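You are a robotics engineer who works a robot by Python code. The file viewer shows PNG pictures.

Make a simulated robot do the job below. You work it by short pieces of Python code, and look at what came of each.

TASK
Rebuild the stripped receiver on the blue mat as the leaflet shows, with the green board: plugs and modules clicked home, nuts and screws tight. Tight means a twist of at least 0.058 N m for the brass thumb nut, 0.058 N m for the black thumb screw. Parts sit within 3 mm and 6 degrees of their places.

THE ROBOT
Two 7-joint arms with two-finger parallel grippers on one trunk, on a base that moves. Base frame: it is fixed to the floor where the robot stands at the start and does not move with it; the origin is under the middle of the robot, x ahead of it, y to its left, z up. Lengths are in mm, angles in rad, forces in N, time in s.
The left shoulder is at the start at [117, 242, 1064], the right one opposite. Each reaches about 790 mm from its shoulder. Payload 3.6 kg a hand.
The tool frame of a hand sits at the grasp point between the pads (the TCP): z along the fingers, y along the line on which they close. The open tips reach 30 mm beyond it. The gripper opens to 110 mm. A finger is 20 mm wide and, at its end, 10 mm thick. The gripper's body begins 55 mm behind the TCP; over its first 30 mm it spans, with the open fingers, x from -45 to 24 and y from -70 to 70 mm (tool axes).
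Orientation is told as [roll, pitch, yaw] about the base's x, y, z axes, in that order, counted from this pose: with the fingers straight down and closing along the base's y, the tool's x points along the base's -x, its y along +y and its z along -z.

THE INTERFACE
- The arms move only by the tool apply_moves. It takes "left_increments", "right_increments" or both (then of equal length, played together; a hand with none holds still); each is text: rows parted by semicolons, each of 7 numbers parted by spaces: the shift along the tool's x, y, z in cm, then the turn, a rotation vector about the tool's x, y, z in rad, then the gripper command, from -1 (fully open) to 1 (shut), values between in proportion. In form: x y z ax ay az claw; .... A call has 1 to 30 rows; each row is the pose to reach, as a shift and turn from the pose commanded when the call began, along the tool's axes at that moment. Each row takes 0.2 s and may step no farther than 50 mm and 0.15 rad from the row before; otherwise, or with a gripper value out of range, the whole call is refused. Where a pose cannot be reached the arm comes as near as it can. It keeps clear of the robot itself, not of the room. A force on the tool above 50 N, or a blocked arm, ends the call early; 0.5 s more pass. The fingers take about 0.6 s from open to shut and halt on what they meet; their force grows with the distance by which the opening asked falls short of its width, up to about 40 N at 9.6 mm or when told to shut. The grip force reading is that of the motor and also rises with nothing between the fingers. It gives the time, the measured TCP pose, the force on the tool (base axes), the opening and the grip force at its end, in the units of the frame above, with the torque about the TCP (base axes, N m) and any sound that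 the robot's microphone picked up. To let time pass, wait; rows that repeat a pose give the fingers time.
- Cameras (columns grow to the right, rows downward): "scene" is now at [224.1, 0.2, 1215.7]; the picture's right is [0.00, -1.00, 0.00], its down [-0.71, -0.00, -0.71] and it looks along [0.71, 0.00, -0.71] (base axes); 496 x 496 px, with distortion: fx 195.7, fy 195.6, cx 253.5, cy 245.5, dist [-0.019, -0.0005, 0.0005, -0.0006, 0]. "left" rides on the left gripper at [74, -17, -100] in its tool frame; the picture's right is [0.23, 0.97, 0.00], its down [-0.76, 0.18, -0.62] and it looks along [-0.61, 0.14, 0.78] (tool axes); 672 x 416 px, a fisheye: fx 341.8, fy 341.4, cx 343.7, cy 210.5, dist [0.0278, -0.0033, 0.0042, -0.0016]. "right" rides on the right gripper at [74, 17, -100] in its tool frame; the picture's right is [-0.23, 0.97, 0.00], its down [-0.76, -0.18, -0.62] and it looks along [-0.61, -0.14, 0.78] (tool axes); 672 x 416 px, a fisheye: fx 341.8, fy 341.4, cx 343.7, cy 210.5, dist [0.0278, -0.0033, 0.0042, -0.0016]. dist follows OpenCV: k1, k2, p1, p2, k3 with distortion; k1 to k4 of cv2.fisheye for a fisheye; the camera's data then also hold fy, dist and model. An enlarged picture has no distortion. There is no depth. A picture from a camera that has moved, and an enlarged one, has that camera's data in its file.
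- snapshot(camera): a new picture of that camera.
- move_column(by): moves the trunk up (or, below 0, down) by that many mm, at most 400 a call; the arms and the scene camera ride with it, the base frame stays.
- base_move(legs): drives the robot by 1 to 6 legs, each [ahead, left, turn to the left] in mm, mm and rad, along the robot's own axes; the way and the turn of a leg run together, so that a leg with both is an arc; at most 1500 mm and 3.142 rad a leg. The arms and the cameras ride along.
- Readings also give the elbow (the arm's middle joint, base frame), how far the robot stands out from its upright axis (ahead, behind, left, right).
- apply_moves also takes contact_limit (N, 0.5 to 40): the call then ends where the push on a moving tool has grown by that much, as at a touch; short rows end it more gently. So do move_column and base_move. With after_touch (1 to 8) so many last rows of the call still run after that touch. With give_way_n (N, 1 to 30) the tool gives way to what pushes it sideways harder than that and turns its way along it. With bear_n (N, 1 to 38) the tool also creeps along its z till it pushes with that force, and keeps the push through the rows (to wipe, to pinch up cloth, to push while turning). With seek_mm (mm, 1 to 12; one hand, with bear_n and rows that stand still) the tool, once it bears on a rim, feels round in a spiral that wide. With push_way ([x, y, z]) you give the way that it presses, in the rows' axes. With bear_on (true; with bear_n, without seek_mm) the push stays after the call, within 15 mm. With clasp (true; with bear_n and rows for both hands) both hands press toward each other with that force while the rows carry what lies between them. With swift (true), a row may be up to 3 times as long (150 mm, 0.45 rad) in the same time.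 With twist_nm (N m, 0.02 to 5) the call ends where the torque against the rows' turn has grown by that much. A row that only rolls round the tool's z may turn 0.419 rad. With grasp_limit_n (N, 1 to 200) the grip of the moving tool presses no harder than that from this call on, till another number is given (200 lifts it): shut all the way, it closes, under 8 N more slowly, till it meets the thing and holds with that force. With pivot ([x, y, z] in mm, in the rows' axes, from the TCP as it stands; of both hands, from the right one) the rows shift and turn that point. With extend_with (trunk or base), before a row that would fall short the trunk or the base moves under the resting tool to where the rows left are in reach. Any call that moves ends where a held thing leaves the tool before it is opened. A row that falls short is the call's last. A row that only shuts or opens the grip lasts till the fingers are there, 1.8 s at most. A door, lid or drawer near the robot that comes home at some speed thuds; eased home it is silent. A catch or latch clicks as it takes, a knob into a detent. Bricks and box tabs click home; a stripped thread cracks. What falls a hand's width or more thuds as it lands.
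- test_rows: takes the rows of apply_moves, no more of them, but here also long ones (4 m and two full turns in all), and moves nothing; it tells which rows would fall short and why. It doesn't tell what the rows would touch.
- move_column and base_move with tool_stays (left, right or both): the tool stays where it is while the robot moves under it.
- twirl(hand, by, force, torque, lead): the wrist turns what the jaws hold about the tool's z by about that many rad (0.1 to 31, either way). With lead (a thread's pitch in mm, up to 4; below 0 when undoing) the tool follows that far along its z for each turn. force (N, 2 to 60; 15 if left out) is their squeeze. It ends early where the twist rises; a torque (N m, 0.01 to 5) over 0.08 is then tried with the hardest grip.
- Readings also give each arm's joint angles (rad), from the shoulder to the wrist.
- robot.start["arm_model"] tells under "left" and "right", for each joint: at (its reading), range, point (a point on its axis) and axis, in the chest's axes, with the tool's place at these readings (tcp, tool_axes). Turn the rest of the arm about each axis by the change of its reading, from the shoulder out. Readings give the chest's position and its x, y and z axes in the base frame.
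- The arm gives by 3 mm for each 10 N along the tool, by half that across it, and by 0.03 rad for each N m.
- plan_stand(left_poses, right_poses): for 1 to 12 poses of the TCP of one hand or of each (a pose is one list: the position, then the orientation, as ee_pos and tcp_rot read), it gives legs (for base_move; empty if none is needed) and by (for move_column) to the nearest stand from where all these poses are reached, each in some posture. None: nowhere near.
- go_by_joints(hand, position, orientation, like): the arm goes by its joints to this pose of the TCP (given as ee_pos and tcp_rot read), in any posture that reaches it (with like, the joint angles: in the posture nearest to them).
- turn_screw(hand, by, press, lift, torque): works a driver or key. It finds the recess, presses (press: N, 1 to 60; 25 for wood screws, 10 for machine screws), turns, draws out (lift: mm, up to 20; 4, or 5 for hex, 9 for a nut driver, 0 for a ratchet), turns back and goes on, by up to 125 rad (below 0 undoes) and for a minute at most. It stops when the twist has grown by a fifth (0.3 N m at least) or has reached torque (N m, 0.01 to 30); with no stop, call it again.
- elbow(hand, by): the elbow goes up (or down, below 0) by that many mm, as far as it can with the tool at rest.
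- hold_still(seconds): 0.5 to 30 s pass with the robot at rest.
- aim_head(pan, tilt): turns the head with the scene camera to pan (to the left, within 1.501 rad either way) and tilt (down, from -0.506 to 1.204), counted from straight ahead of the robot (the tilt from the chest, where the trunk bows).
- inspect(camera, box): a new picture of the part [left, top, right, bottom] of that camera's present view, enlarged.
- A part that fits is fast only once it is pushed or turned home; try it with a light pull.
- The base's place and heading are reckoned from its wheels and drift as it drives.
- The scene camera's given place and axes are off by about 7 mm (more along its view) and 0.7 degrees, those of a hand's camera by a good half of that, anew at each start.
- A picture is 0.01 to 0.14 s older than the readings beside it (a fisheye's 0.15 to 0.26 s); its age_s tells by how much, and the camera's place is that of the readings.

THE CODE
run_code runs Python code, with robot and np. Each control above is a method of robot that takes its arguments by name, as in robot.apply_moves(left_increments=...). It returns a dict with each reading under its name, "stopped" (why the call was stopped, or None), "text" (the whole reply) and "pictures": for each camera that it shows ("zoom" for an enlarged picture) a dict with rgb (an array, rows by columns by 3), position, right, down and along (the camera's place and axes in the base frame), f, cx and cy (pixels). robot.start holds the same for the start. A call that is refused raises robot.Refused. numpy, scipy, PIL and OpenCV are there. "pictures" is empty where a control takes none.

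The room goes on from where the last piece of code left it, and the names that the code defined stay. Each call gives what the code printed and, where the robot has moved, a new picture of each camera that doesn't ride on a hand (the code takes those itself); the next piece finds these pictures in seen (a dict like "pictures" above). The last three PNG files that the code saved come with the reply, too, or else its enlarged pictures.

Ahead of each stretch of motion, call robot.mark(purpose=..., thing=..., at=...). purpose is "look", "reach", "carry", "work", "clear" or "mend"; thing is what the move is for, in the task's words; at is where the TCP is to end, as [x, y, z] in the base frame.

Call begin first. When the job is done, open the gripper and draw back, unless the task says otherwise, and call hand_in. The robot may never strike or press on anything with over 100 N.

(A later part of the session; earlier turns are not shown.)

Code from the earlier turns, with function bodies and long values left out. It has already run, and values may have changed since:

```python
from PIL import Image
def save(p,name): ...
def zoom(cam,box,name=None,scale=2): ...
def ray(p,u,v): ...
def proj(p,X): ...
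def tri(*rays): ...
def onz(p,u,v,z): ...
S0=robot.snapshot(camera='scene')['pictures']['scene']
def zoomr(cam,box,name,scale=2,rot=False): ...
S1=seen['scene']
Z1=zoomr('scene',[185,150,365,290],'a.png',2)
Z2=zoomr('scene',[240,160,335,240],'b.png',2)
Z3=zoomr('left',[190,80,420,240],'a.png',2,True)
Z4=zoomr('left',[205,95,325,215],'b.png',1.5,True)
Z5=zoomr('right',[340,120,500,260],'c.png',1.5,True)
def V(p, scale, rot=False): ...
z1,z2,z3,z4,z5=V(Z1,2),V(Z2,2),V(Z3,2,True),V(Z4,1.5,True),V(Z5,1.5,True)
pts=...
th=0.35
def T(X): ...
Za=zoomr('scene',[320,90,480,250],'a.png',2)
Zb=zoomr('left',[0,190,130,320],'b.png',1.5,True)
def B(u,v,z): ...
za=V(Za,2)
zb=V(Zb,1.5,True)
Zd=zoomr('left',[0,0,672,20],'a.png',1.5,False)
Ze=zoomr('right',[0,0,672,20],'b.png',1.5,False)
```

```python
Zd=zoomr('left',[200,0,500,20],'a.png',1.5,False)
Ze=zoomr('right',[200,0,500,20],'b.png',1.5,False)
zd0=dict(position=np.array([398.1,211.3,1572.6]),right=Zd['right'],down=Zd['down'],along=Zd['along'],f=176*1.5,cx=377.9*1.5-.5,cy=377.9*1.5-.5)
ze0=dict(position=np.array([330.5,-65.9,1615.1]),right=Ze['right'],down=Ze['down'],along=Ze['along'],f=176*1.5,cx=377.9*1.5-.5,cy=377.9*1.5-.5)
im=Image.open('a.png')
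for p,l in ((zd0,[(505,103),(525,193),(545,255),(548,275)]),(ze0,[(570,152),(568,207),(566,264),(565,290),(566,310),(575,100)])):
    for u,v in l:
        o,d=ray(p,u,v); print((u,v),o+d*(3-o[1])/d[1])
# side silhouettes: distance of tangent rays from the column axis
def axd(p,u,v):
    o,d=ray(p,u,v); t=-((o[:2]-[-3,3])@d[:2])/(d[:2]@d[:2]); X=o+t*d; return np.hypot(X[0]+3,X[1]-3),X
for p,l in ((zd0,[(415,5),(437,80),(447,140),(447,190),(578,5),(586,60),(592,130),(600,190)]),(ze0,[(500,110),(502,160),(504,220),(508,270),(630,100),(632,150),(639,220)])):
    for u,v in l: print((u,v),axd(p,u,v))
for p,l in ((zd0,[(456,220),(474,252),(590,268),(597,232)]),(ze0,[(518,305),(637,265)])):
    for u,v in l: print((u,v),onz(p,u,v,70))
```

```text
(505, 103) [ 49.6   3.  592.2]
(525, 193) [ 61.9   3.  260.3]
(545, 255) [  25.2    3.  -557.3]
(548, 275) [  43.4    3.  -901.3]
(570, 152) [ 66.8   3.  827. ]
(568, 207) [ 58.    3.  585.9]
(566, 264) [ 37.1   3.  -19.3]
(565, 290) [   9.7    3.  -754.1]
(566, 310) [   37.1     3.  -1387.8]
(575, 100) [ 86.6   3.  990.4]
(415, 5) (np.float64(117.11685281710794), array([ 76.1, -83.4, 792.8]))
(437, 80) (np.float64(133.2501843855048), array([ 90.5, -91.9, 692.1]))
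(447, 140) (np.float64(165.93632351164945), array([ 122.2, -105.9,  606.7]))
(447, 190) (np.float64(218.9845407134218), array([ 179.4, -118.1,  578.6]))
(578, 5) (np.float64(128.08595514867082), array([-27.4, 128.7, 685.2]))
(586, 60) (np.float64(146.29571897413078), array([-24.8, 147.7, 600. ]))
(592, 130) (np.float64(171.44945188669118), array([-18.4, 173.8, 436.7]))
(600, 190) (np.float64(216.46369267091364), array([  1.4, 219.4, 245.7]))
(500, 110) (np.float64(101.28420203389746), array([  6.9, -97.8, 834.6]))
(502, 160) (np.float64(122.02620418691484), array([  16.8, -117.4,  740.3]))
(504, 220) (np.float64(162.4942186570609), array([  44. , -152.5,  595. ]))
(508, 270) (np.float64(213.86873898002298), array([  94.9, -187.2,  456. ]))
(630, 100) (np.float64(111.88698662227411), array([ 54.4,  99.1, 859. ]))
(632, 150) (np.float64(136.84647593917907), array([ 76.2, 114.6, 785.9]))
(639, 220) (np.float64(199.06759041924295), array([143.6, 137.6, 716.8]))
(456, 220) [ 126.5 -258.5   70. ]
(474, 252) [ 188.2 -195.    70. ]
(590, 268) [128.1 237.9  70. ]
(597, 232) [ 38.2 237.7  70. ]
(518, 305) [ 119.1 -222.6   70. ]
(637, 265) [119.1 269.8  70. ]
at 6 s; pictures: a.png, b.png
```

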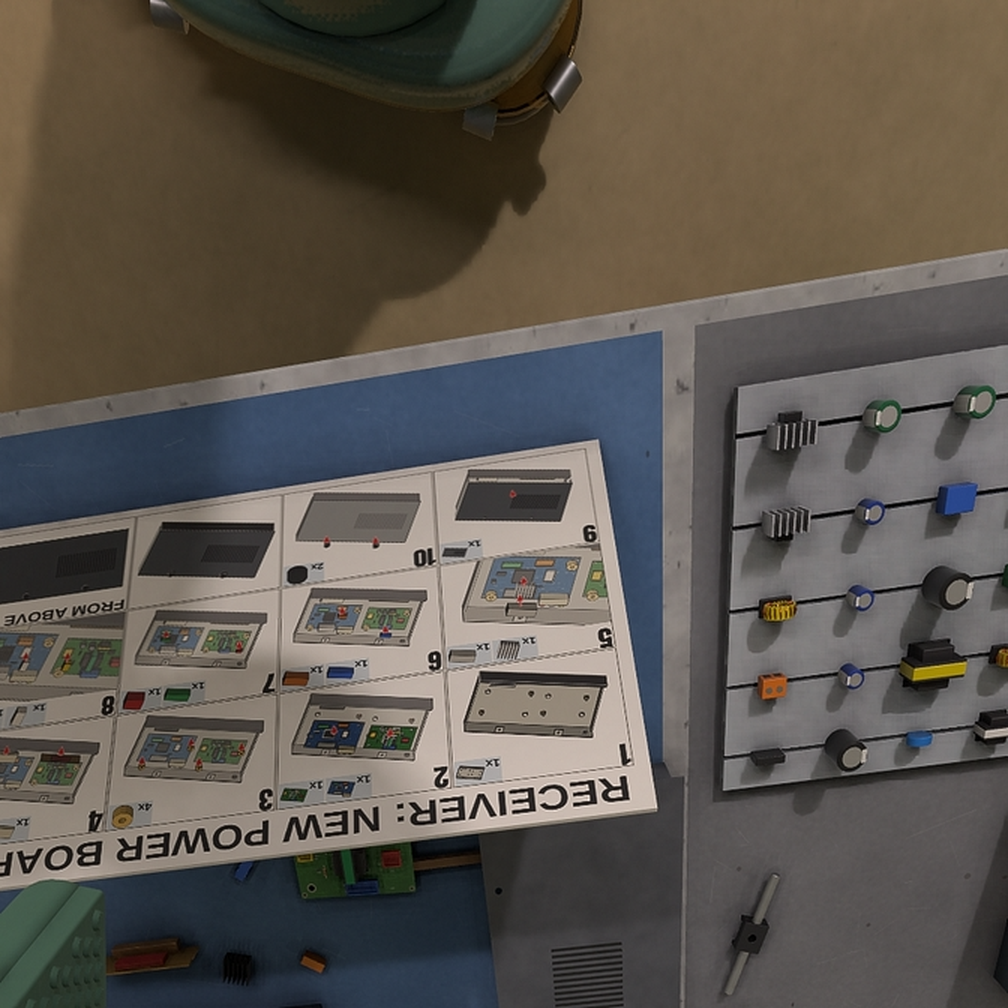

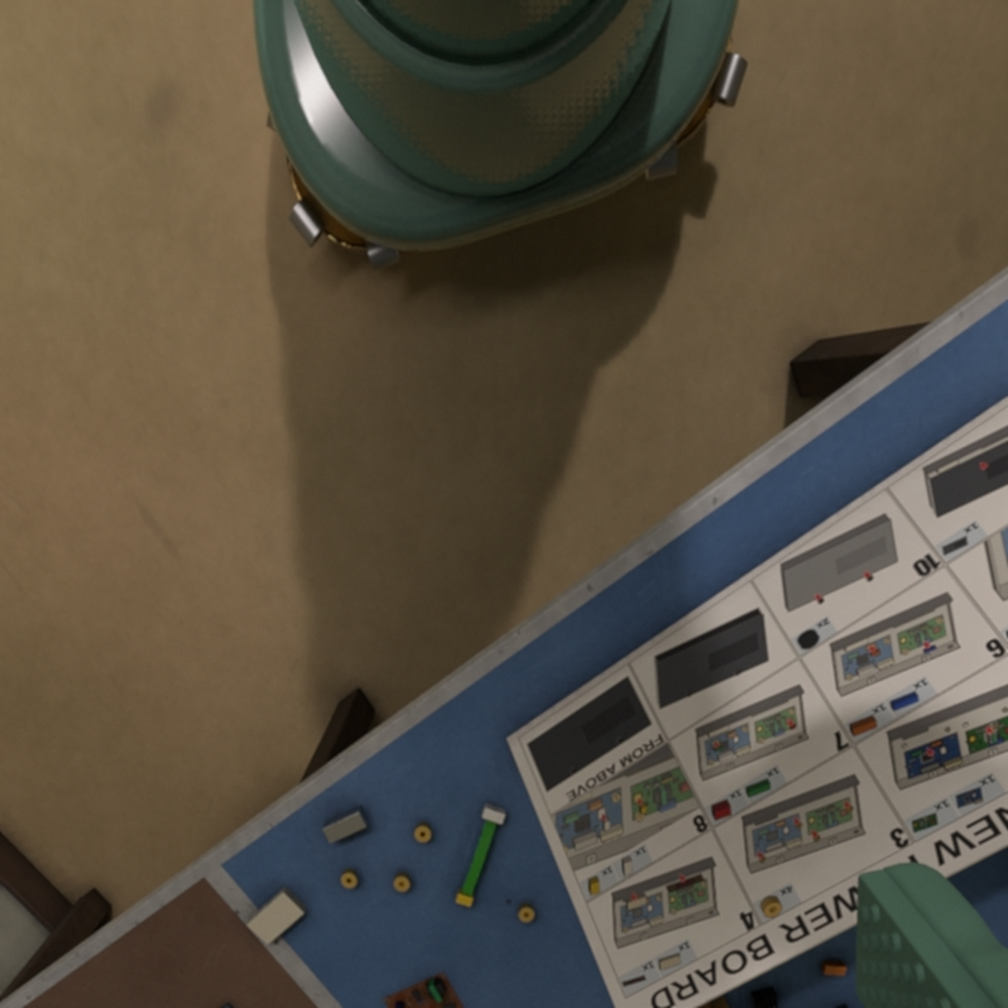

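```python
from scipy.optimize import least_squares
from scipy.spatial.transform import Rotation as Rot
Lc=[[(432,40),(445,70),(465,92),(492,102),(520,95),(545,70),(560,35)],[(445,125),(462,160),(485,183),(515,193),(545,182),(568,152),(582,110)],[(465,190),(480,220),(505,245),(535,255),(565,245),(585,215)]]
Rc=[[(512,110),(530,137),(555,150),(580,150),(605,132),(618,100)],[(507,155),(525,187),(548,203),(575,205),(605,185),(625,145)],[(507,220),(525,248),(560,264),(595,255),(622,225)],[(512,255),(530,280),(562,293),(595,280),(620,250)]]
for i,l in enumerate(Lc):
    for j,rr in enumerate(Rc):
        def f(p):
            z,a,b,xc=p; o=[]
            for cam,ll in ((zd0,l),(ze0,rr)):
                for u,v in ll:
                    X=onz(cam,u,v,z); o.append((np.hypot((X[0]-xc)/a,(X[1]-3)/b)-1)*120)
            o.append(xc*0.05)
            return o
        s=least_squares(f,[600,120,120,0])
        if np.std(s.fun)<8: print(i,j,s.x,np.std(s.fun))
AM=robot.start['arm_model']
def fk(side,q,cp,cR,allp=False):
    m=AM[side]; Rm=np.eye(3); t=np.zeros(3); pts=[]; axs=[]
    for i in range(7):
        a=np.array(m['axis'][i],float); a/=np.linalg.norm(a); p=np.array(m['point'][i],float)
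        pts.append(cp+cR@(Rm@p+t)); axs.append(cR@Rm@a)
        Ri=Rot.from_rotvec(a*(q[i]-m['at'][i])).as_matrix()
        t=t+Rm@(p-Ri@p); Rm=Rm@Ri
    P=cp+cR@(Rm@np.array(m['tcp'])+t); R=cR@Rm@np.array(m['tool_axes']).T
    return (P,R,np.array(pts),np.array(axs)) if allp else (P,R)
R00=np.diag([-1.,1,-1])
def rpy2R(e): return Rot.from_euler('xyz',e).as_matrix()@R00
def R2rpy(R): return Rot.from_matrix(R@R00.T).as_euler('xyz')
st=r=robot.start
np.set_printoptions(precision=3,suppress=True)
for side in ('left','right'):
    P,R,pts,axs=fk(side,st[side+'_joint angles'],np.array(st['chest position']),np.array(st['chest axes']).T,True)
    print(P,st[side+'_ee_pos'],R2rpy(R),st[side+'_tcp_rot']); print(pts)
    P,R,pts,axs=fk(side,np.zeros(7),np.zeros(3),np.eye(3),True); print('zero',P,R,pts,axs)
```

```text
0 1 [ 769.4  265.3  156.5 -148.3] 3.5960194412312747
0 2 [1076.2  377.9  315.9 -151. ] 3.927840338808846
0 3 [1185.2  380.1  395.4 -113. ] 3.2825444501943877
1 2 [623.  206.7 168.5 -42.7] 2.828068584037559
1 3 [ 925.2  430.5  319.2 -197.9] 4.913798717904564
2 1 [   2202.4     641.6 3352359.7    -123.8] 4.226415864878788
2 3 [ 303.6  360.9  248.1 -176.9] 4.915496824218964
[ 471.796  227.084 1072.111] [473.1, 227.2, 1071.9] [ 0. -0. -0.] [0.0, -0.001, 0.002]
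[[ 117.196  173.1   1062.814]
 [ 117.196  241.1   1062.807]
 [ 168.836  310.994 1097.546]
 [ 309.116  454.78  1188.224]
 [ 375.413  392.447 1220.706]
 [ 471.798  227.103 1262.141]
 [ 471.779  227.126 1207.154]]
zero [  19.941  241.567 -789.899] [[-1.     0.     0.001]
 [ 0.     1.     0.   ]
 [-0.001  0.    -1.   ]] [[  19.3    173.6      0.1  ]
 [  19.296  241.6      0.112]
 [  19.396  241.638  -93.474]
 [  48.735  241.695 -311.904]
 [  19.68   241.642 -404.053]
 [  19.841  241.649 -599.874]
 [  19.866  241.62  -654.86 ]] [[ 0.    -1.    -0.   ]
 [ 1.    -0.     0.001]
 [-0.001 -0.     1.   ]
 [-0.    -1.    -0.   ]
 [-0.001 -0.     1.   ]
 [-0.    -0.866  0.5  ]
 [-0.001 -0.     1.   ]]
[ 402.798  -83.514 1114.957] [403.9, -82.1, 1115.4] [ 0.    -0.001  0.001] [-0.002, 0.001, -0.001]
[[ 117.196 -174.3   1062.849]
 [ 117.196 -242.3   1062.855]
 [ 181.588 -285.482 1115.212]
 [ 341.913 -360.535 1246.54 ]
 [ 376.294 -275.75  1277.563]
 [ 402.624  -83.562 1304.96 ]
 [ 402.683  -83.548 1249.973]]
zero [  20.002 -241.666 -789.981] [[-1.     0.     0.001]
 [ 0.     1.     0.   ]
 [-0.001  0.    -1.   ]] [[  19.3   -173.8      0.1  ]
 [  19.304 -241.8      0.088]
 [  19.375 -241.77   -93.464]
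 [  48.664 -241.796 -311.923]
 [  19.669 -241.776 -404.076]
 [  19.822 -241.719 -599.984]
 [  19.851 -241.684 -654.969]] [[ 0.    -1.    -0.   ]
 [-1.     0.    -0.001]
 [ 0.001  0.    -1.   ]
 [-0.    -1.    -0.   ]
 [ 0.001  0.    -1.   ]
 [ 0.    -0.866 -0.5  ]
 [ 0.001  0.    -1.   ]]
at 6 s; pictures: none, as the robot has not moved
```

```python
def Rz(a): return Rot.from_euler('z',a).as_matrix()
def Rtab(psi=0,tilt=0,roll=0):
    # tool orientation in table frame: yaw psi, fingers tilted forward (away from camera side) by tilt
    return Rz(psi)@Rot.from_euler('y',-tilt).as_matrix()@Rot.from_euler('x',roll).as_matrix()@R00
def ik(side,q0,P,R,cp,cR,it=60,elbow_z=None,margin=0.05):
    q=np.array(q0,float); rg=np.array(AM[side]['range'])
    for k in range(it):
        p,Rr,pts,axs=fk(side,q,cp,cR,True)
        e=np.r_[(P-p)/300,Rot.from_matrix(R@Rr.T).as_rotvec()]
        if np.linalg.norm(e)<2e-4: break
        J=np.vstack([np.cross(axs,p-pts).T/300,axs.T])
        w=np.ones(7)
        for _ in range(3):
            Jw=J*w; dq=w*(Jw.T@np.linalg.solve(Jw@Jw.T+1e-3*np.eye(6),e))
            bad=((q+dq>rg[:,1]-margin)&(dq>0))|((q+dq<rg[:,0]+margin)&(dq<0))
            if not (bad&(w>0.5)).any(): break
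            w[bad]=0.02
        s=min(1,0.3/np.abs(dq).max()); q=np.clip(q+s*dq,rg[:,0]+margin*0.5,rg[:,1]-margin*0.5)
    p,Rr,pts,axs=fk(side,q,cp,cR,True)
    return q,np.linalg.norm(P-p),np.linalg.norm(Rot.from_matrix(R@Rr.T).as_rotvec()),pts
def leafdist(X):
    # distance to leaflet slab in table frame
    a=np.array([475,815.]);b=np.array([632,1066.]); p=np.array([X[0],X[2]]); t=np.clip((p-a)@(b-a)/((b-a)@(b-a)),0,1)
    d=np.linalg.norm(p-a-t*(b-a)); dv=max(0,X[1]-143,-277-X[1]); return np.hypot(d,dv)
def armclear(pts):
    S,E,W=pts[1],pts[3],pts[5]
    return min(leafdist(a+(b-a)*t) for a,b in ((S,E),(E,W)) for t in np.linspace(0,1,15))
def follow(side,q,P0,R0,P1,R1,cp,cR,n=12):
    rv=Rot.from_matrix(R1@R0.T).as_rotvec()
    for t in np.linspace(0,1,n+1)[1:]:
        q,e1,e2,pts=ik(side,q,P0+(P1-P0)*t,Rot.from_rotvec(rv*t).as_matrix()@R0,cp,cR,it=15)
    return q,e1,e2,pts
targets=[('chassis',(870,-258,875),0,0),('blueboard',(990,-465,845),0,0.35),('blueplace',(955,-275,860),0,0.35),('green',(725,-80,850),0,0),('greenplace',(915,-195,860),0,0),('nutA',(490,-400,845),-0.8,0),('nutBR',(945,-355,860),0.7,0),('nutBR2',(945,-355,860),-0.7,0),('can',(455,-440,845),0,0),('module',(490,-530,845),0,0),('cover',(830,110,880),0,0)]
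def evalstand(u0,v0,phi,zc,xc=10,bow=0.02):
    cR=Rz(phi)@Rot.from_euler('y',bow).as_matrix(); cp=np.array([u0,v0,zc])+Rz(phi)@[xc,0,0]
    q=np.array([2.21,0.632,-1.915,1.445,2.754,-2.072,1.454]); P,R=fk('left',q,cp,cR)
    print('stand',u0,v0,phi,zc)
    for n,X,psi,tl in targets:
        X=np.array(X,float); R1=Rtab(psi,tl)
        q,*_=follow('left',q,P,R,X+[0,0,100],R1,cp,cR)
        q,e1,e2,pts=follow('left',q,X+[0,0,100],R1,X,R1,cp,cR,3)
        print(' %-10s err %.0f %.2f d=%.0f clear %.0f'%(n,e1,e2,np.linalg.norm(pts[5]-pts[1]),armclear(pts)),np.round(q,2),np.round(pts[3]),np.round((Rz(-phi)@(X-[u0,v0,0]))[:2]))
        P,R=fk('left',q,cp,cR)
evalstand(225,-220,-1.05,1220)
evalstand(225,-250,-0.8,1200,50,0.14)
```

```text
stand 225 -220 -1.05 1220
 chassis    err 0 0.00 d=468 clear 152 [ 1.8   1.4  -2.34  1.56  1.95 -1.19  1.51] [ 751.  -41. 1216.] [354. 541.]
 blueboard  err 11 0.02 d=602 clear 79 [ 1.31  0.52 -2.13  0.27  2.18 -1.05  1.17] [ 697. -292. 1125.] [593. 542.]
 blueplace  err 0 0.00 d=499 clear 155 [ 1.79  1.22 -2.51  1.38  1.59 -0.87  1.64] [ 761.  -92. 1221.] [411. 606.]
 green      err 0 0.00 d=332 clear 13 [ 2.04  2.38 -2.38  2.17  1.52 -1.65  1.52] [ 559.  147. 1109.] [127. 503.]
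 greenplace err 0 0.00 d=501 clear 150 [ 1.87  1.44 -2.5   1.38  2.06 -1.11  1.21] [ 746.  -26. 1213.] [322. 611.]
 nutA       err 0 0.00 d=334 clear 98 [ 1.61  0.5  -2.3   2.17  1.44 -1.15  2.36] [ 705. -306. 1205.] [288. 140.]
 nutBR      err 0 0.00 d=572 clear 136 [ 1.54  0.91 -2.3   0.84  2.45 -1.18  1.84] [ 755. -188. 1191.] [475. 557.]
 nutBR2     err 0 0.00 d=572 clear 129 [ 1.46  0.95 -2.1   0.83  2.32 -1.25  0.5 ] [ 755. -179. 1180.] [475. 557.]
 can        err 10 0.05 d=378 clear 195 [ 1.85  0.09 -2.54  1.98  1.68 -0.69  2.98] [ 612. -387. 1276.] [305.  90.]
 module     err 0 0.00 d=447 clear 194 [ 1.78  0.09 -2.48  1.67  1.95 -0.79  2.65] [ 614. -389. 1255.] [401.  76.]
 cover      err 0 0.00 d=472 clear 15 [ 2.18  2.48 -1.95  1.54  1.73 -1.91  0.81] [ 543.  141. 1083.] [ 15. 689.]
stand 225 -250 -0.8 1200
 chassis    err 0 0.00 d=461 clear 129 [ 1.79  1.21 -2.11  1.59  1.96 -1.3   1.54] [ 744.  -32. 1194.] [455. 457.]
 blueboard  err 5 0.01 d=602 clear 66 [ 1.46  0.3  -1.95  0.27  1.98 -1.14  1.18] [ 699. -295. 1112.] [687. 399.]
 blueplace  err 0 0.00 d=492 clear 128 [ 1.77  1.07 -2.21  1.42  1.57 -1.03  1.62] [ 754.  -70. 1191.] [527. 506.]
 green      err 0 0.00 d=324 clear 23 [ 2.11  2.08 -2.4   2.2   1.58 -1.56  1.53] [ 569.  148. 1126.] [226. 477.]
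 greenplace err 0 0.00 d=495 clear 135 [ 1.92  1.22 -2.38  1.41  2.08 -1.16  1.21] [ 740.  -22. 1203.] [441. 533.]
 nutA       err 0 0.00 d=317 clear 92 [ 1.77  0.3  -2.26  2.23  1.49 -1.2   2.36] [ 709. -302. 1196.] [292.  86.]
 nutBR      err 0 0.00 d=566 clear 122 [ 1.73  0.71 -2.29  0.9   2.41 -1.23  1.88] [ 756. -180. 1182.] [577. 443.]
 nutBR2     err 0 0.00 d=566 clear 112 [ 1.64  0.76 -2.05  0.9   2.25 -1.33  0.55] [ 756. -169. 1166.] [577. 443.]
 can        err 8 0.04 d=359 clear 210 [ 2.12 -0.23 -2.52  2.06  1.72 -0.55  2.98] [ 582. -397. 1295.] [297.  33.]
 module     err 0 0.00 d=433 clear 195 [ 2.01 -0.17 -2.46  1.74  2.03 -0.72  2.61] [ 603. -395. 1265.] [385.  -5.]
 cover      err 0 0.00 d=471 clear 2 [ 2.56  2.32 -2.08  1.54  1.76 -2.13  0.87] [ 542.  124. 1043.] [163. 685.]
at 6 s; pictures: none, as the robot has not moved
```

```python
ST={}
def upd(r,show=False):
    for k,v in r.items():
        if k not in('pictures','text'): ST[k]=v
    if show: print(r['text'])
    return r
robot.mark(purpose='reach',thing='receiver chassis',at=[800,-250,1470])
r=upd(robot.base_move(legs=[[270,-130,-0.55]]),True)
```

```text
time_s: 10.4
left_ee_pos: [745.9, -253.9, 1473.6]
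left_tcp_rot: [-0.001, -0.004, -0.555]
left_ft_force: [0.0, -0.2, 0.2]
left_torque: [0.0, 0.03, 0.0]
left_gripper_width: 110.0
left_grip_force: 0.1
left_joint angles: [2.21, 0.632, -1.915, 1.445, 2.754, -2.072, 1.454]
left_elbow: [645.6, 15.8, 1616.6]
right_ee_pos: [523.3, -480.7, 1516.1]
right_tcp_rot: [0.001, 0.003, -0.554]
right_ft_force: [-1.0, -0.6, -0.1]
right_torque: [-0.01, 0.04, 0.0]
right_gripper_width: 110.0
right_grip_force: 0.0
right_joint angles: [2.274, 0.372, -1.761, 1.517, -1.637, 2.08, -2.728]
right_elbow: [272.3, -615.7, 1657.2]
trunk travel left (down, up): [-581.0, 182.0]
robot x, y, heading: [225.3, -200.5, -0.558]
stands out: [523.0, 305.0, 479.0, 397.0]
chest position: [227.7, -201.1, 1466.7]
chest axes: [[0.8498, -0.527, -0.0096], [0.527, 0.8499, -0.0002], [0.0083, -0.0049, 1.0]]
head pan, tilt: [0.201, 0.998]
at 10 s; pictures: scene
```

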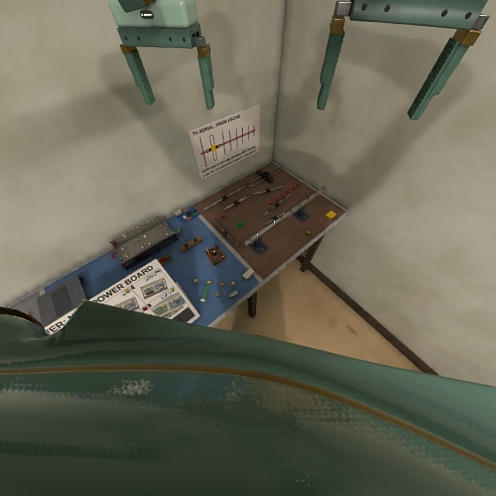

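```python
np.set_printoptions(precision=1,suppress=True,linewidth=160)
L2=robot.snapshot(camera='left')['pictures']['left']
def zat(cam,X,half,name=None,scale=1.5,rot=None,snap=None):
    # enlarged picture round a base-frame point; returns the view as displayed
    if rot is None: rot=cam!='scene'
    p=snap if snap is not None else robot.snapshot(camera=cam)['pictures'][cam]
    c=proj(p,X); h,w=p['rgb'].shape[:2]
    box=[c[0]-half,c[1]-half,c[0]+half,c[1]+half]
    box=[float(np.clip(box[0],0,w-4)),float(np.clip(box[1],0,h-4)),float(np.clip(box[2],4,w)),float(np.clip(box[3],4,h))]
    z=robot.inspect(camera=cam,box=[int(round(b)) for b in box])['pictures']['zoom']
    im=Image.fromarray(np.asarray(z['rgb']).astype(np.uint8))
    if rot: im=im.rotate(180)
    im=im.resize((int(im.width*scale),int(im.height*scale)),Image.LANCZOS)
    q=V(z,scale,rot); q['img']=np.asarray(im); q['cam']=cam
    q['pose']=(np.array(ST[cam+'_ee_pos']),np.array(ST[cam+'_tcp_rot'])) if cam!='scene' else None
    if name: im.save(name)
    return q
save(L2,'a.png')
print(proj(L2,B(750,-200,815)),proj(L2,B(500,-420,815)))
w1=zat('left',B(750,-150,815),170,'b.png',2,snap=L2)
S2=seen['scene']
w2=zat('scene',B(880,-290,815),50,'c.png',2,snap=S2)
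```

```text
[490.5 -11.7] [336.5 -50.8]
at 10 s; pictures: a.png, b.png, c.png
```

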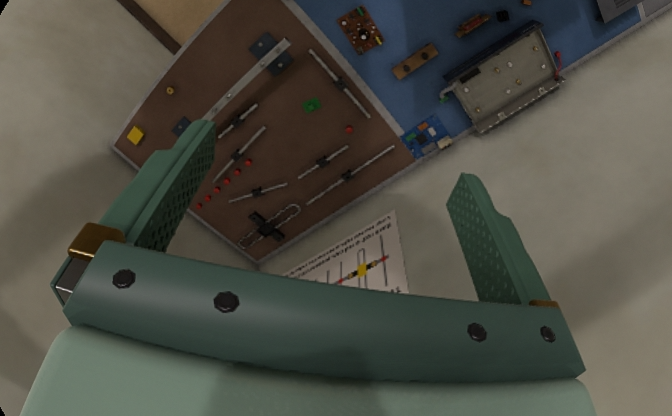

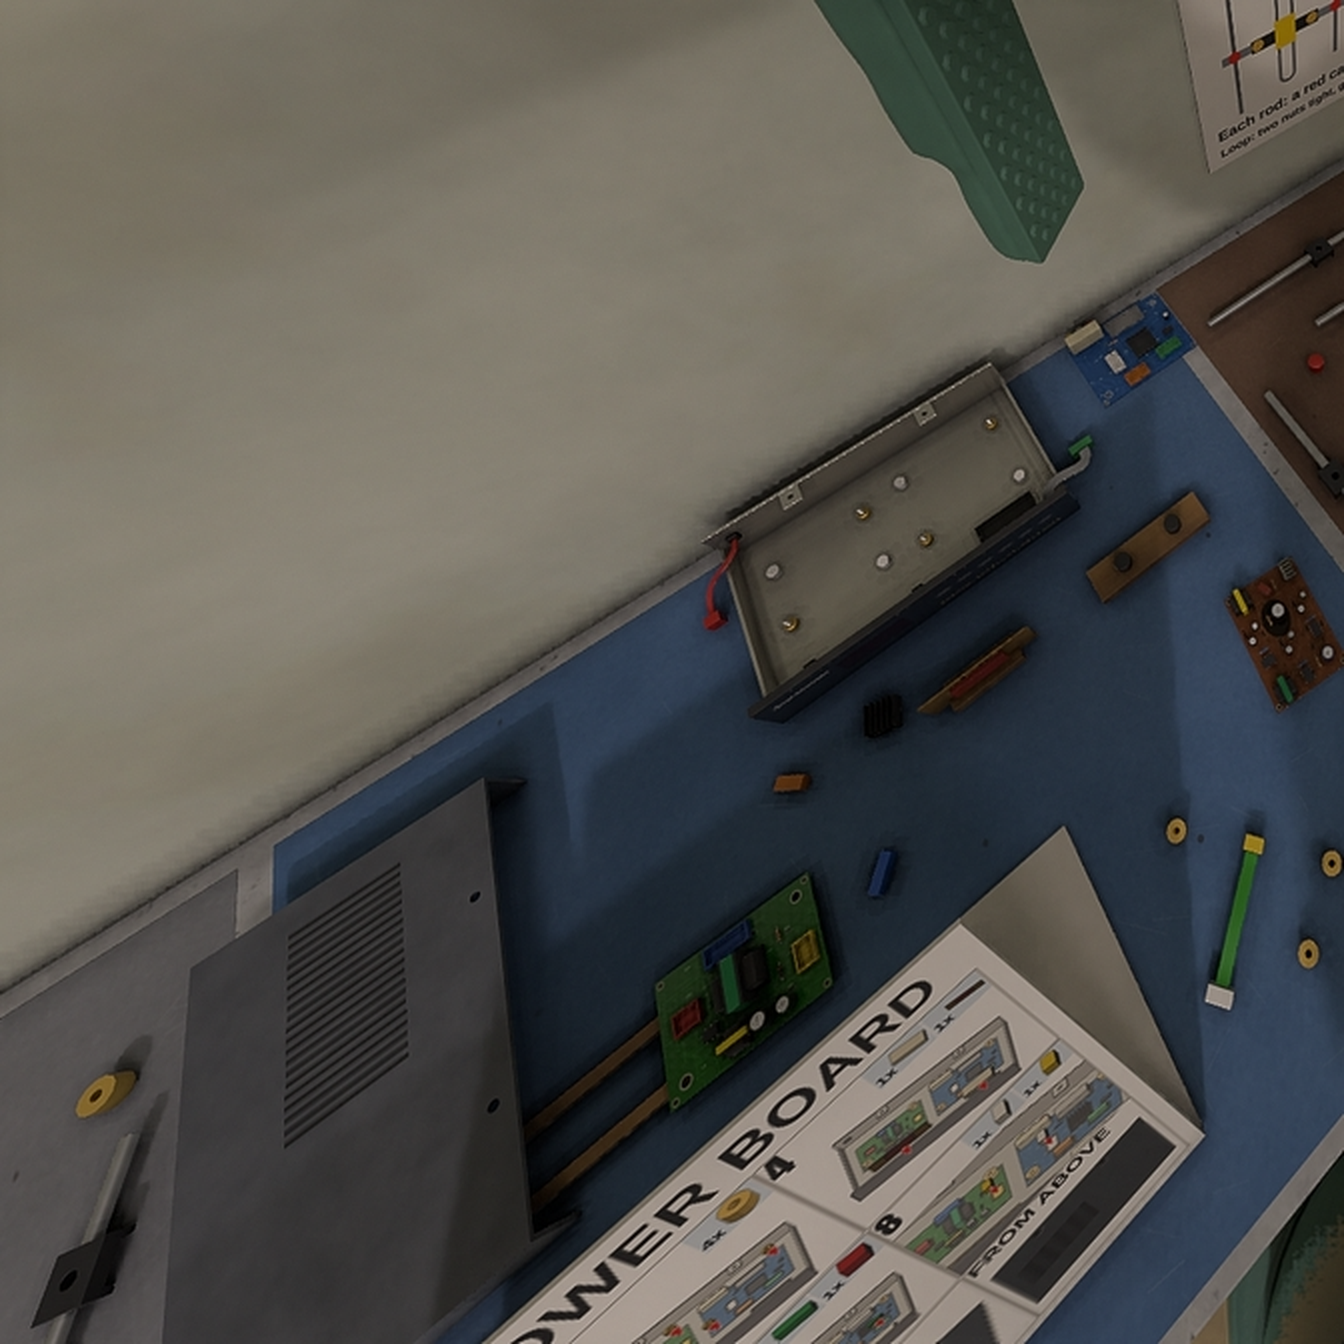

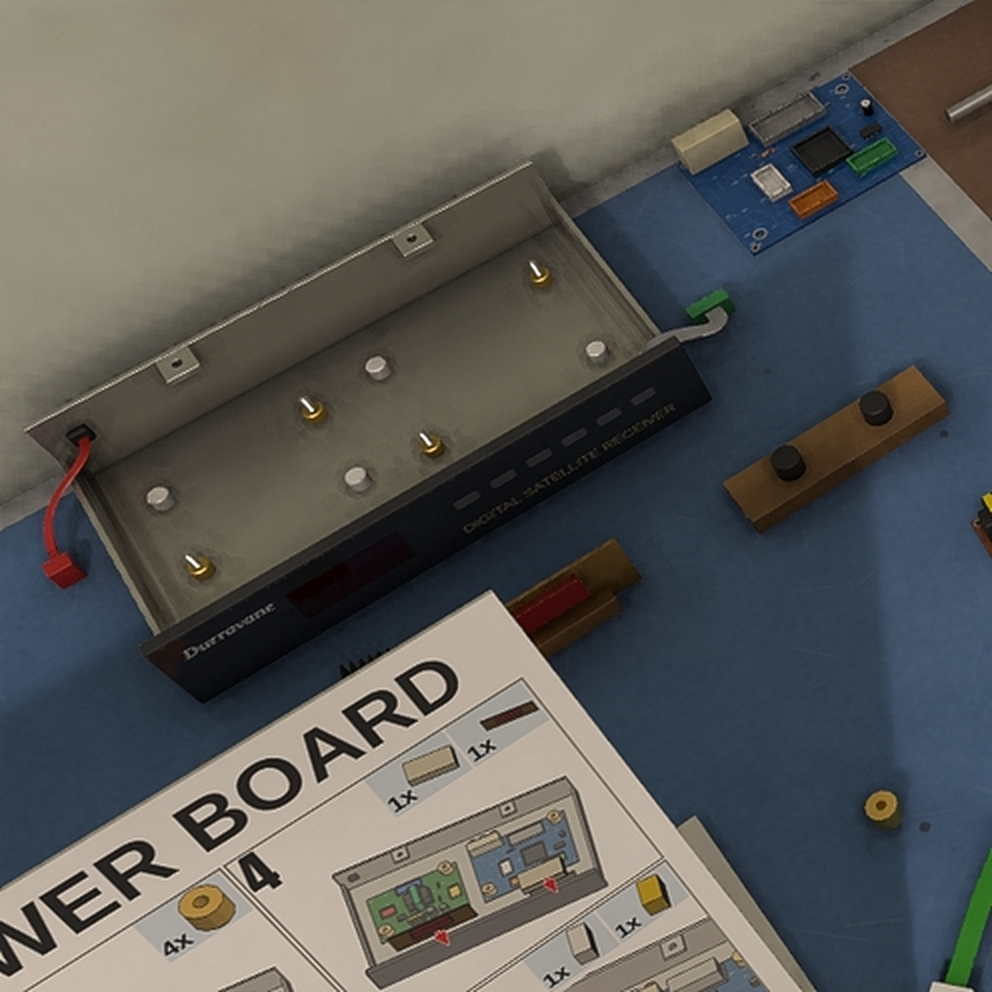

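```python
w3=zat('left',B(900,-260,830),75,'a.png',2,snap=L2)
w4=zat('left',B(950,-470,820),40,'b.png',1.5,snap=L2)
w5=zoomr('left',[500,0,660,10],'c.png',2,True); w5=V(w5,2,True)
```

```text
at 10 s; pictures: a.png, b.png, c.png
```

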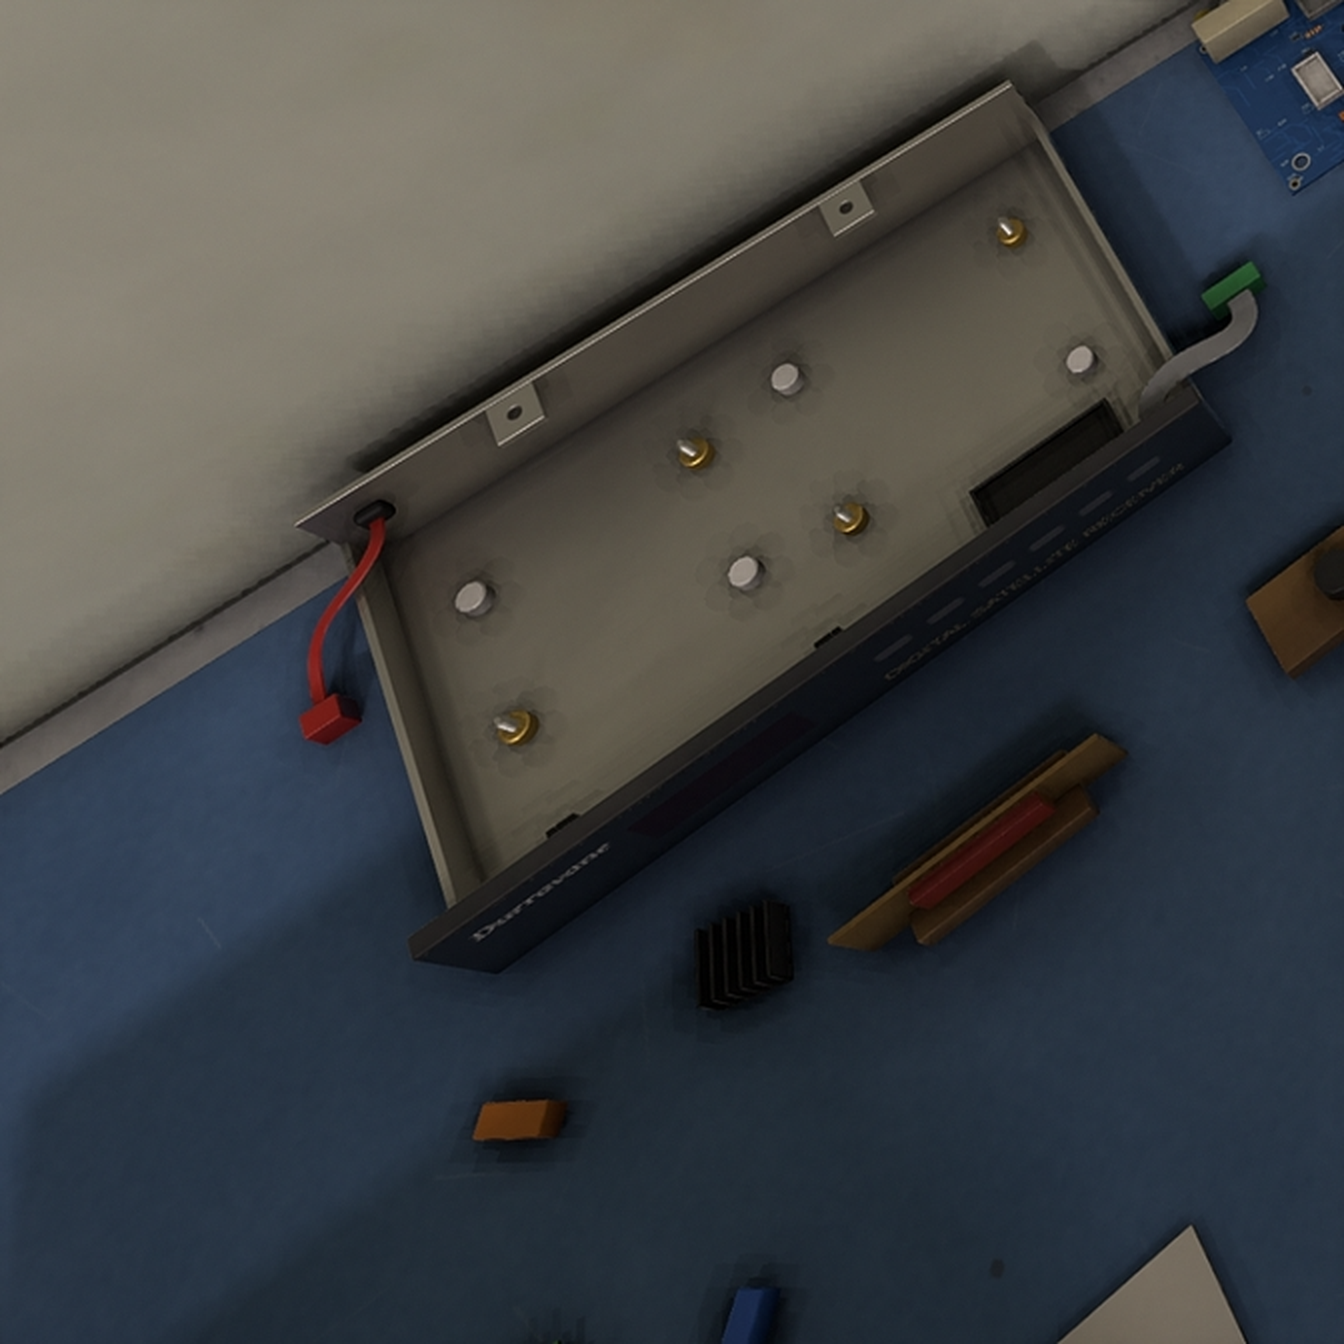

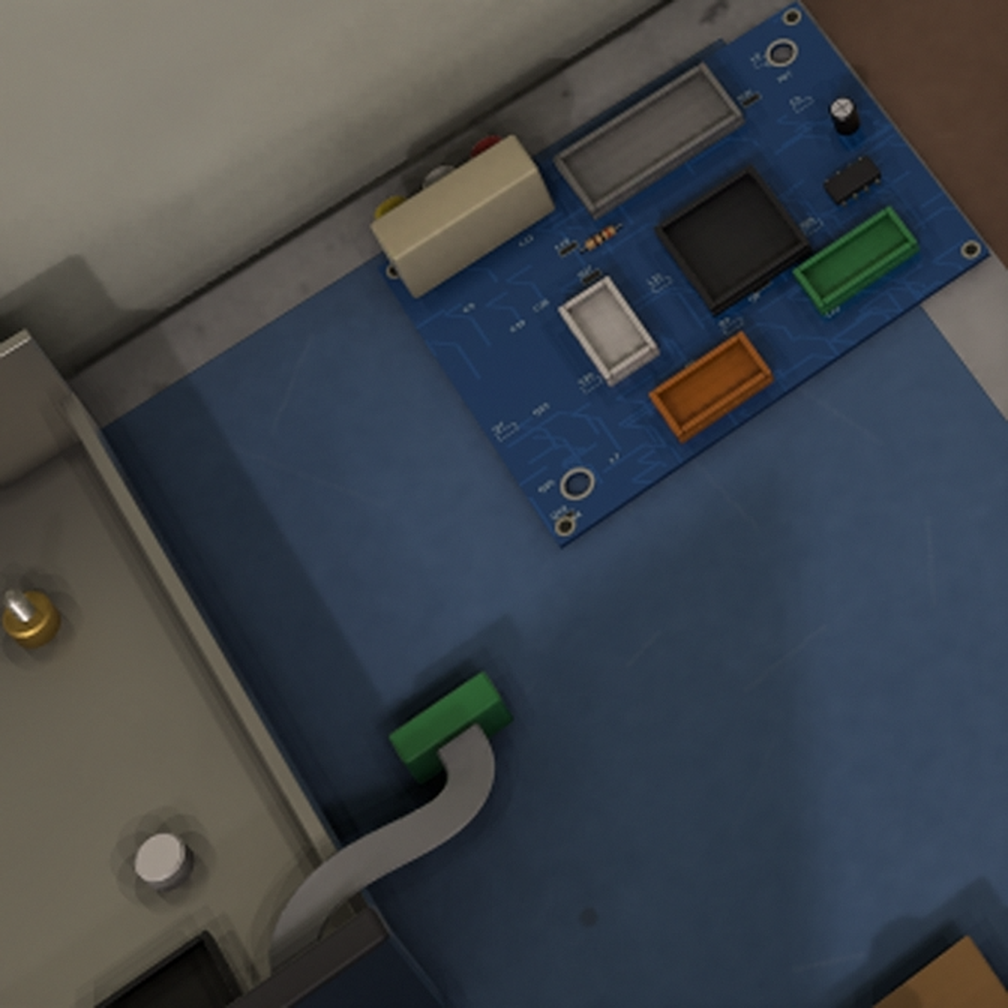

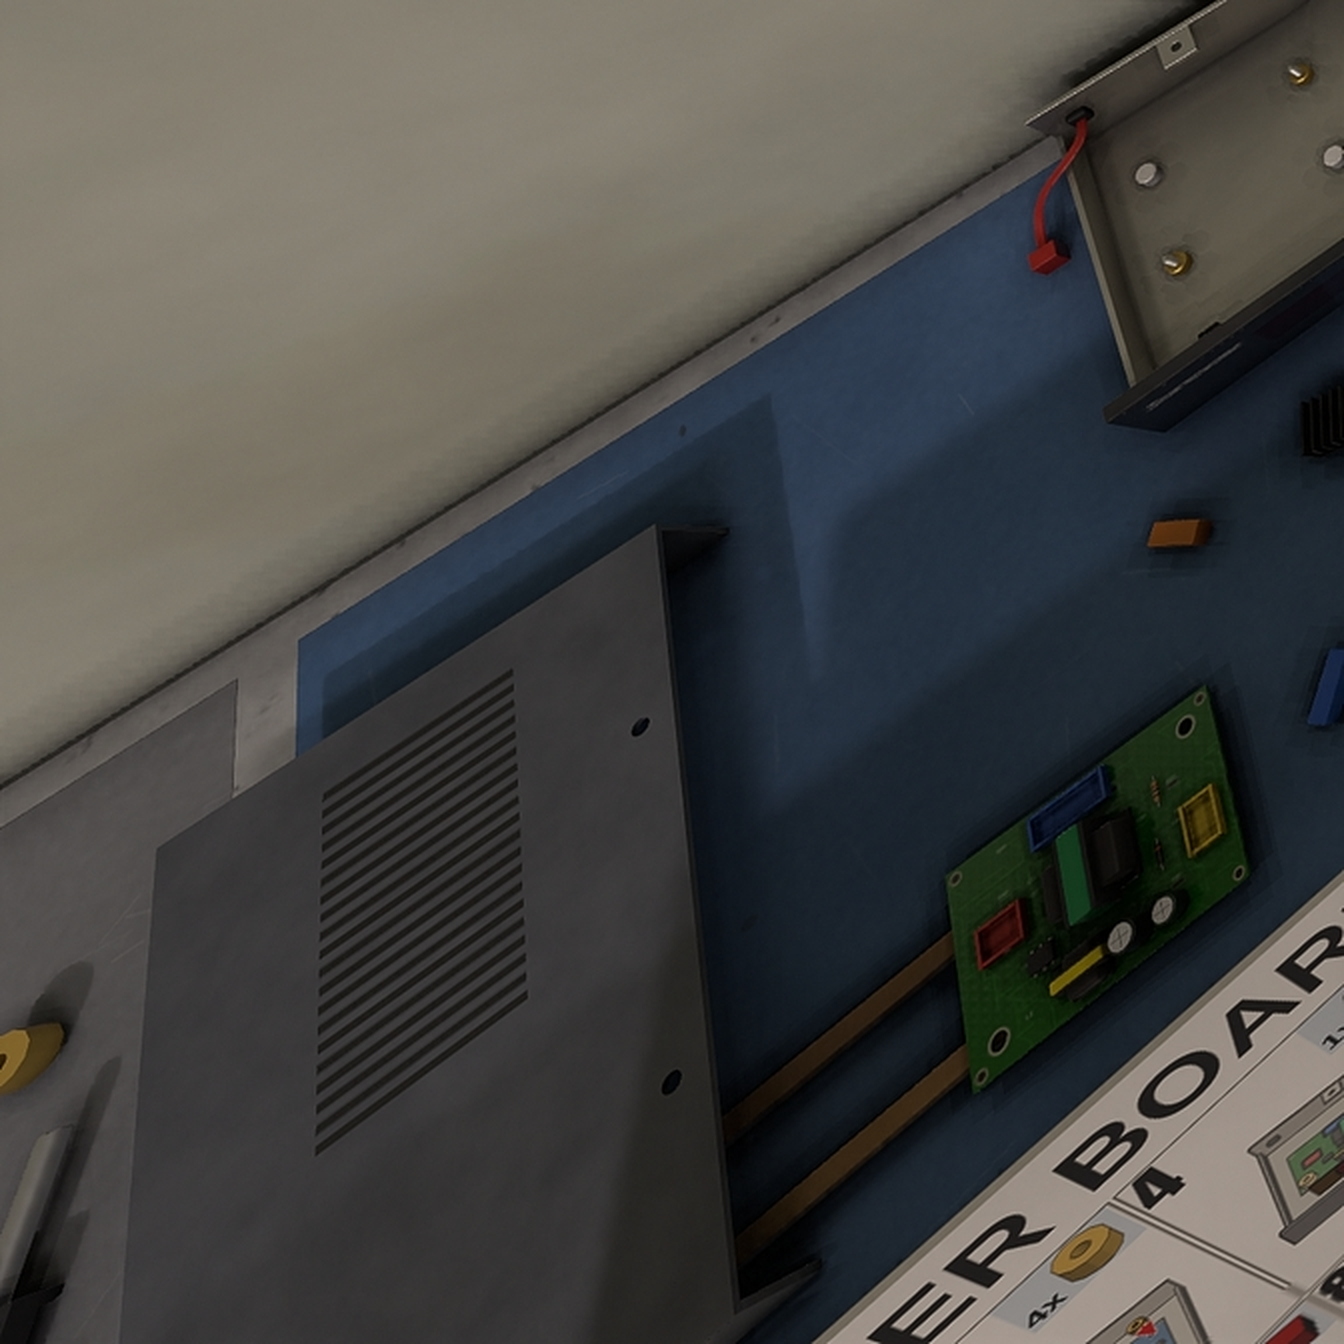

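```python
VIEWS={}; OBS=[]
def addview(name,q,cam,pose,stand): VIEWS[name]=dict(q=q,cam=cam,pose=pose,stand=stand)
for n,q,c,p,s in [('z1',z1,'scene','S1',0),('z2',z2,'scene','S1',0),('za',za,'scene','S1',0),('z3',z3,'left','L1',0),('z4',z4,'left','L1',0),('zb',zb,'left','L1',0),('z5',z5,'right','R1',0),
  ('w1',w1,'left','L2',1),('w3',w3,'left','L2',1),('w4',w4,'left','L2',1),('w5',w5,'left','L2',1),('w2',w2,'scene','S2',1)]: addview(n,q,c,p,s)
def ob(pt,*l):
    for v,u,w in l: OBS.append((pt,v,u,w))
ob('tabL',('z2',215,287),('z3',818,340),('z5',229,347),('w3',514,413),('w2',177,363),('z4',413,3))
ob('tabR',('z2',421,266),('z3',1041,318),('z5',452,251),('w3',846,207),('w2',411,239))
ob('btL',('z2',92,289),('z3',682,338),('z5',86,394),('w3',296,524),('w2',25,430))
ob('btR',('z2',538,244),('z3',1162,294),('z5',566,186),('w3',1008,82),('w2',530,162))
ob('fbL',('z4',295,446),('z5',221,678),('w3',497,973),('w2',203,702))
ob('fbR',('z5',717,436),('w3',1232,438),('w2',711,398))
ob('ftL',('z4',309,370),('z5',194,626),('w3',413,958),('w2',146,658))
ob('padBL',('z2',149,386),('z4',300,147),('z5',190,472),('w3',470,597),('w2',158,496))
ob('padFL',('z2',300,433),('z4',549,242),('z5',377,473),('w3',742,572),('w2',356,476))
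ob('padBR',('z2',341,359),('z4',599,105),('z5',400,369),('w3',785,378),('w2',376,365))
ob('padFR',('z2',520,416),('z4',897,222),('z5',610,375),('w3',1079,359),('w2',595,349))
ob('leafTR',('z2',604,462),('z5',673,601),('w2',492,590),('w1',959,922))
ob('leafTL',('z1',29,435),('z3',89,1021))
ob('leafBR',('z1',611,723),('w1',1204,1133))
ob('wedge',('w3',1192,1225),('w2',695,817))
ob('covBL',('z1',47,365),('z3',48,523),('w5',157,849))
ob('covBR',('z1',202,348),('z3',375,492),('w5',656,525))
ob('covH1',('z3',367,624),('w5',640,727))
ob('covH2',('z3',393,867),('w5',671,1082))
ob('nut1',('z2',642,861),('z5',888,865),('w1',1176,830),('w2',881,804))
ob('scr1',('z2',654,562),('z5',797,502),('w2',788,458),('w1',1122,560))
ob('scr2',('z2',745,551),('z5',884,459),('w2',875,402),('w1',1171,522))
ob('bH_FL',('z2',682,385),('z5',765,281),('w4',577,483),('w2',759,233))
ob('bH_BR',('z2',794,297),('z5',845,148),('w4',781,52),('w2',842,89))
ob('bS_FR',('z2',845,375),('z5',921,218),('w4',970,249),('w2',919,154))
ob('gH_BR',('z4',320,765),('w5',1185,727))
ob('gS_BL',('z4',45,765),('w5',955,878))
ob('matBL',('z1',62,346),('z3',78,455),('w5',299,641))
ob('spot1',('z2',665,899),('z5',924,893),('w2',924,827),('w1',1200,838))
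ob('spot2',('z3',343,452),('w5',682,430))
ob('spot3',('z5',770,413),('w2',768,371),('w4',588,917))
ob('spot4',('z5',944,496),('w2',944,434))
ob('posterBR',('za',485,422),('zb',455,557))
ob('posterTR',('za',677,139),('zb',785,262))
ob('posterBL',('za',103,461),('w1',1210,173))
ONTABLE={'matBL','spot1','spot2','spot3','spot4','wedge','leafBR'}
CAL={c:np.zeros(6) for c in('left','right','scene')}
def corr(q,cal,pn=None,sn=None):
    q=dict(q); M=np.array([q['right'],q['down'],q['along']],float).T
    U,_,Vt=np.linalg.svd(M); M=U@Vt
    pos=np.array(q['position'],float)+M@cal[3:]; M=M@Rot.from_rotvec(cal[:3]).as_matrix()
    if pn is not None: pos=pos+pn[3:]; M=Rot.from_rotvec(pn[:3]).as_matrix()@M
    if sn is not None:
        c=np.array([250,-200,0.]); Rr=Rz(sn[2]); pos=c+Rr@(pos-c)+[sn[0],sn[1],0]; M=Rr@M
    q['position']=pos; q['right'],q['down'],q['along']=M.T; return q
def BA(ref,verbose=True,OBS_=None):
    O=OBS if OBS_ is None else OBS_
    names=sorted({o[0] for o in O}); used=sorted({o[1] for o in O})
    poses=sorted({VIEWS[v]['pose'] for v in used}); stands=sorted({VIEWS[v]['stand'] for v in used}-{ref}); cams=['left','right','scene']
    X0=[]
    for n in names:
        rs=[ray(corr(VIEWS[v]['q'],CAL[VIEWS[v]['cam']]),u,w) for p,v,u,w in O if p==n]
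        if len(rs)>1: X0.append(tri(*rs)[0])
        else: o,d=rs[0]; X0.append(o+d*(812-o[2])/d[2])
    nP,nS=len(poses),len(stands)
    def unpack(x):
        i=18; cal=dict(zip(cams,x[:18].reshape(3,6)*[.01,.01,.01,1,1,1])); pn=dict(zip(poses,x[i:i+6*nP].reshape(-1,6)*[.01,.01,.01,1,1,1])); i+=6*nP
        sn=dict(zip(stands,x[i:i+3*nS].reshape(-1,3)*[1,1,.01])); i+=3*nS
        return cal,pn,sn,x[i],dict(zip(names,x[i+1:].reshape(-1,3)))
    def f(x):
        cal,pn,sn,zt,X=unpack(x); o=[]
        Q={v:corr(VIEWS[v]['q'],cal[VIEWS[v]['cam']],pn[VIEWS[v]['pose']],sn.get(VIEWS[v]['stand'])) for v in used}
        for p,v,u,w in O: o+=list((proj(Q[v],X[p])-[u,w])/1.3)
        for c in cams: k=1 if c=='scene' else .6; o+=list(cal[c]/np.array([.008,.008,.008,4,4,6])/k)
        for p in poses: o+=list(pn[p]/np.array([.002]*3+[.7]*3))
        for s in stands: o+=list(sn[s]/np.array([6,6,.01]))
        for n in names:
            if n in ONTABLE: o.append((X[n][2]-zt)/0.7)
        o.append((zt-812)/20)
        return np.array(o)
    x0=np.r_[np.concatenate([CAL[c]/[.01,.01,.01,1,1,1] for c in cams]),np.zeros(6*nP+3*nS),812,np.ravel(X0)]
    s=least_squares(f,x0,loss='soft_l1',f_scale=2)
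    cal,pn,sn,zt,X=unpack(s.x)
    sd=np.sqrt(np.diag(np.linalg.pinv(s.jac.T@s.jac)))
    if verbose:
        for i,c in enumerate(cams): print(c,cal[c]*[1000,1000,1000,1,1,1],'+-',sd[6*i:6*i+6]*[10,10,10,1,1,1])
        print('stands',{k:v*[1,1,1000] for k,v in sn.items()},'table',round(zt,1),'+-',round(sd[18+6*nP+3*nS],1))
        res=s.fun[:2*len(O)].reshape(-1,2)*1.3; print('rms',res.std(),[(O[i][0],O[i][1],res[i].round(1)) for i in range(len(O)) if np.abs(res[i]).max()>3.5])
    return cal,pn,sn,zt,X
cal,pn,sn,zt,X=BA(1)
for k,v in X.items(): print(k,T(v))
```

```text
left [ 3.4 -0.6  0.8 -1.   0.6  0.4] +- [3.3 2.8 3.  2.1 2.  2.6]
right [ 7.5  5.6 -4.3 -0.3 -0.6 -0. ] +- [3.1 3.2 3.3 2.  1.9 2.5]
scene [ 4.1  2.   5.   4.3  0.8 -3.1] +- [2.7 2.7 3.2 2.1 2.5 2.8]
stands {0: array([ 2.5, -4. ,  0.7])} table 804.6 +- 7.6
rms 0.6552737776035161 [('ftL', 'z5', array([-3.5,  1. ]))]
bH_BR [1017.6 -565.8  804.7]
bH_FL [ 953.  -476.4  804.9]
bS_FR [ 947.2 -573.2  804. ]
btL [1026.3 -142.7  855.4]
btR [1027.4 -400.7  855.1]
covBL [956.9 182.2 845.1]
covBR [956.4  23.5 844.5]
covH1 [883.1  34.9 844.6]
covH2 [764.1  35.6 844.4]
fbL [ 869.8 -141.4  808.5]
fbR [ 871.7 -403.1  806.1]
ftL [ 871.2 -140.7  853.1]
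gH_BR [ 755.3 -122.1  815.3]
gS_BL [765.7 -38.4 815. ]
leafBR [ 482.7 -286.2  805.1]
leafTL [ 631.6  131.  1068.7]
leafTR [ 631.7 -286.6 1067.7]
matBL [1027.1  174.3  804.6]
nut1 [ 618.2 -351.1  817.3]
padBL [ 986.6 -168.9  816.8]
padBR [ 992.3 -282.5  816.6]
padFL [ 934.8 -246.7  817.2]
padFR [ 929.  -372.1  816.9]
posterBL [1047.9 -677.4  912.8]
posterBR [ 1050.5 -1098.7   912.6]
posterTR [ 1054.1 -1101.3  1169.3]
scr1 [ 802.1 -411.7  822.8]
scr2 [ 801.8 -461.3  823.5]
spot1 [ 603.6 -360.6  804.3]
spot2 [1012.6   35.9  804.6]
spot3 [ 870.2 -433.3  804.6]
spot4 [ 777.1 -481.3  804.6]
tabL [1017.2 -211.9  855.9]
tabR [1018.4 -331.4  854.7]
wedge [ 673.9 -285.9  804.6]
at 10 s; pictures: none, as the robot has not moved
```

```python
CAL.update(cal)
robot.mark(purpose='reach',thing='receiver chassis',at=list(B(715,-540,1215)))
r=upd(robot.base_move(legs=[[92,47,0]]))
print(r['stopped'],r['time_s'],r['robot x, y, heading'])
r=upd(robot.move_column(by=-250),True)
```

```text
None 12.3 [328.8, -207.8, -0.554]
time_s: 15.9
left_ee_pos: [849.2, -262.9, 1223.7]
left_tcp_rot: [0.001, -0.006, -0.555]
left_ft_force: [0.8, -0.2, 0.1]
left_torque: [0.02, 0.0, 0.02]
left_gripper_width: 110.0
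left_grip_force: 0.1
left_joint angles: [2.4, 0.712, -1.941, 1.634, 2.773, -2.037, 1.527]
left_elbow: [775.7, 14.2, 1374.3]
right_ee_pos: [625.3, -490.6, 1266.3]
right_tcp_rot: [0.001, 0.003, -0.554]
right_ft_force: [-0.1, 0.0, 0.3]
right_torque: [0.0, 0.0, 0.01]
right_gripper_width: 110.0
right_grip_force: 0.1
right_joint angles: [2.393, 0.429, -1.682, 1.676, -1.628, 2.087, -2.602]
right_elbow: [393.1, -655.1, 1403.7]
trunk travel left (down, up): [-331.0, 432.0]
robot x, y, heading: [328.5, -207.8, -0.554]
stands out: [524.0, 287.0, 500.0, 409.0]
chest position: [363.6, -230.9, 1218.4]
chest axes: [[0.8433, -0.5237, -0.1204], [0.5276, 0.8495, 0.0], [0.1023, -0.0635, 0.9927]]
head pan, tilt: [0.201, 0.998]
at 16 s; pictures: scene
```

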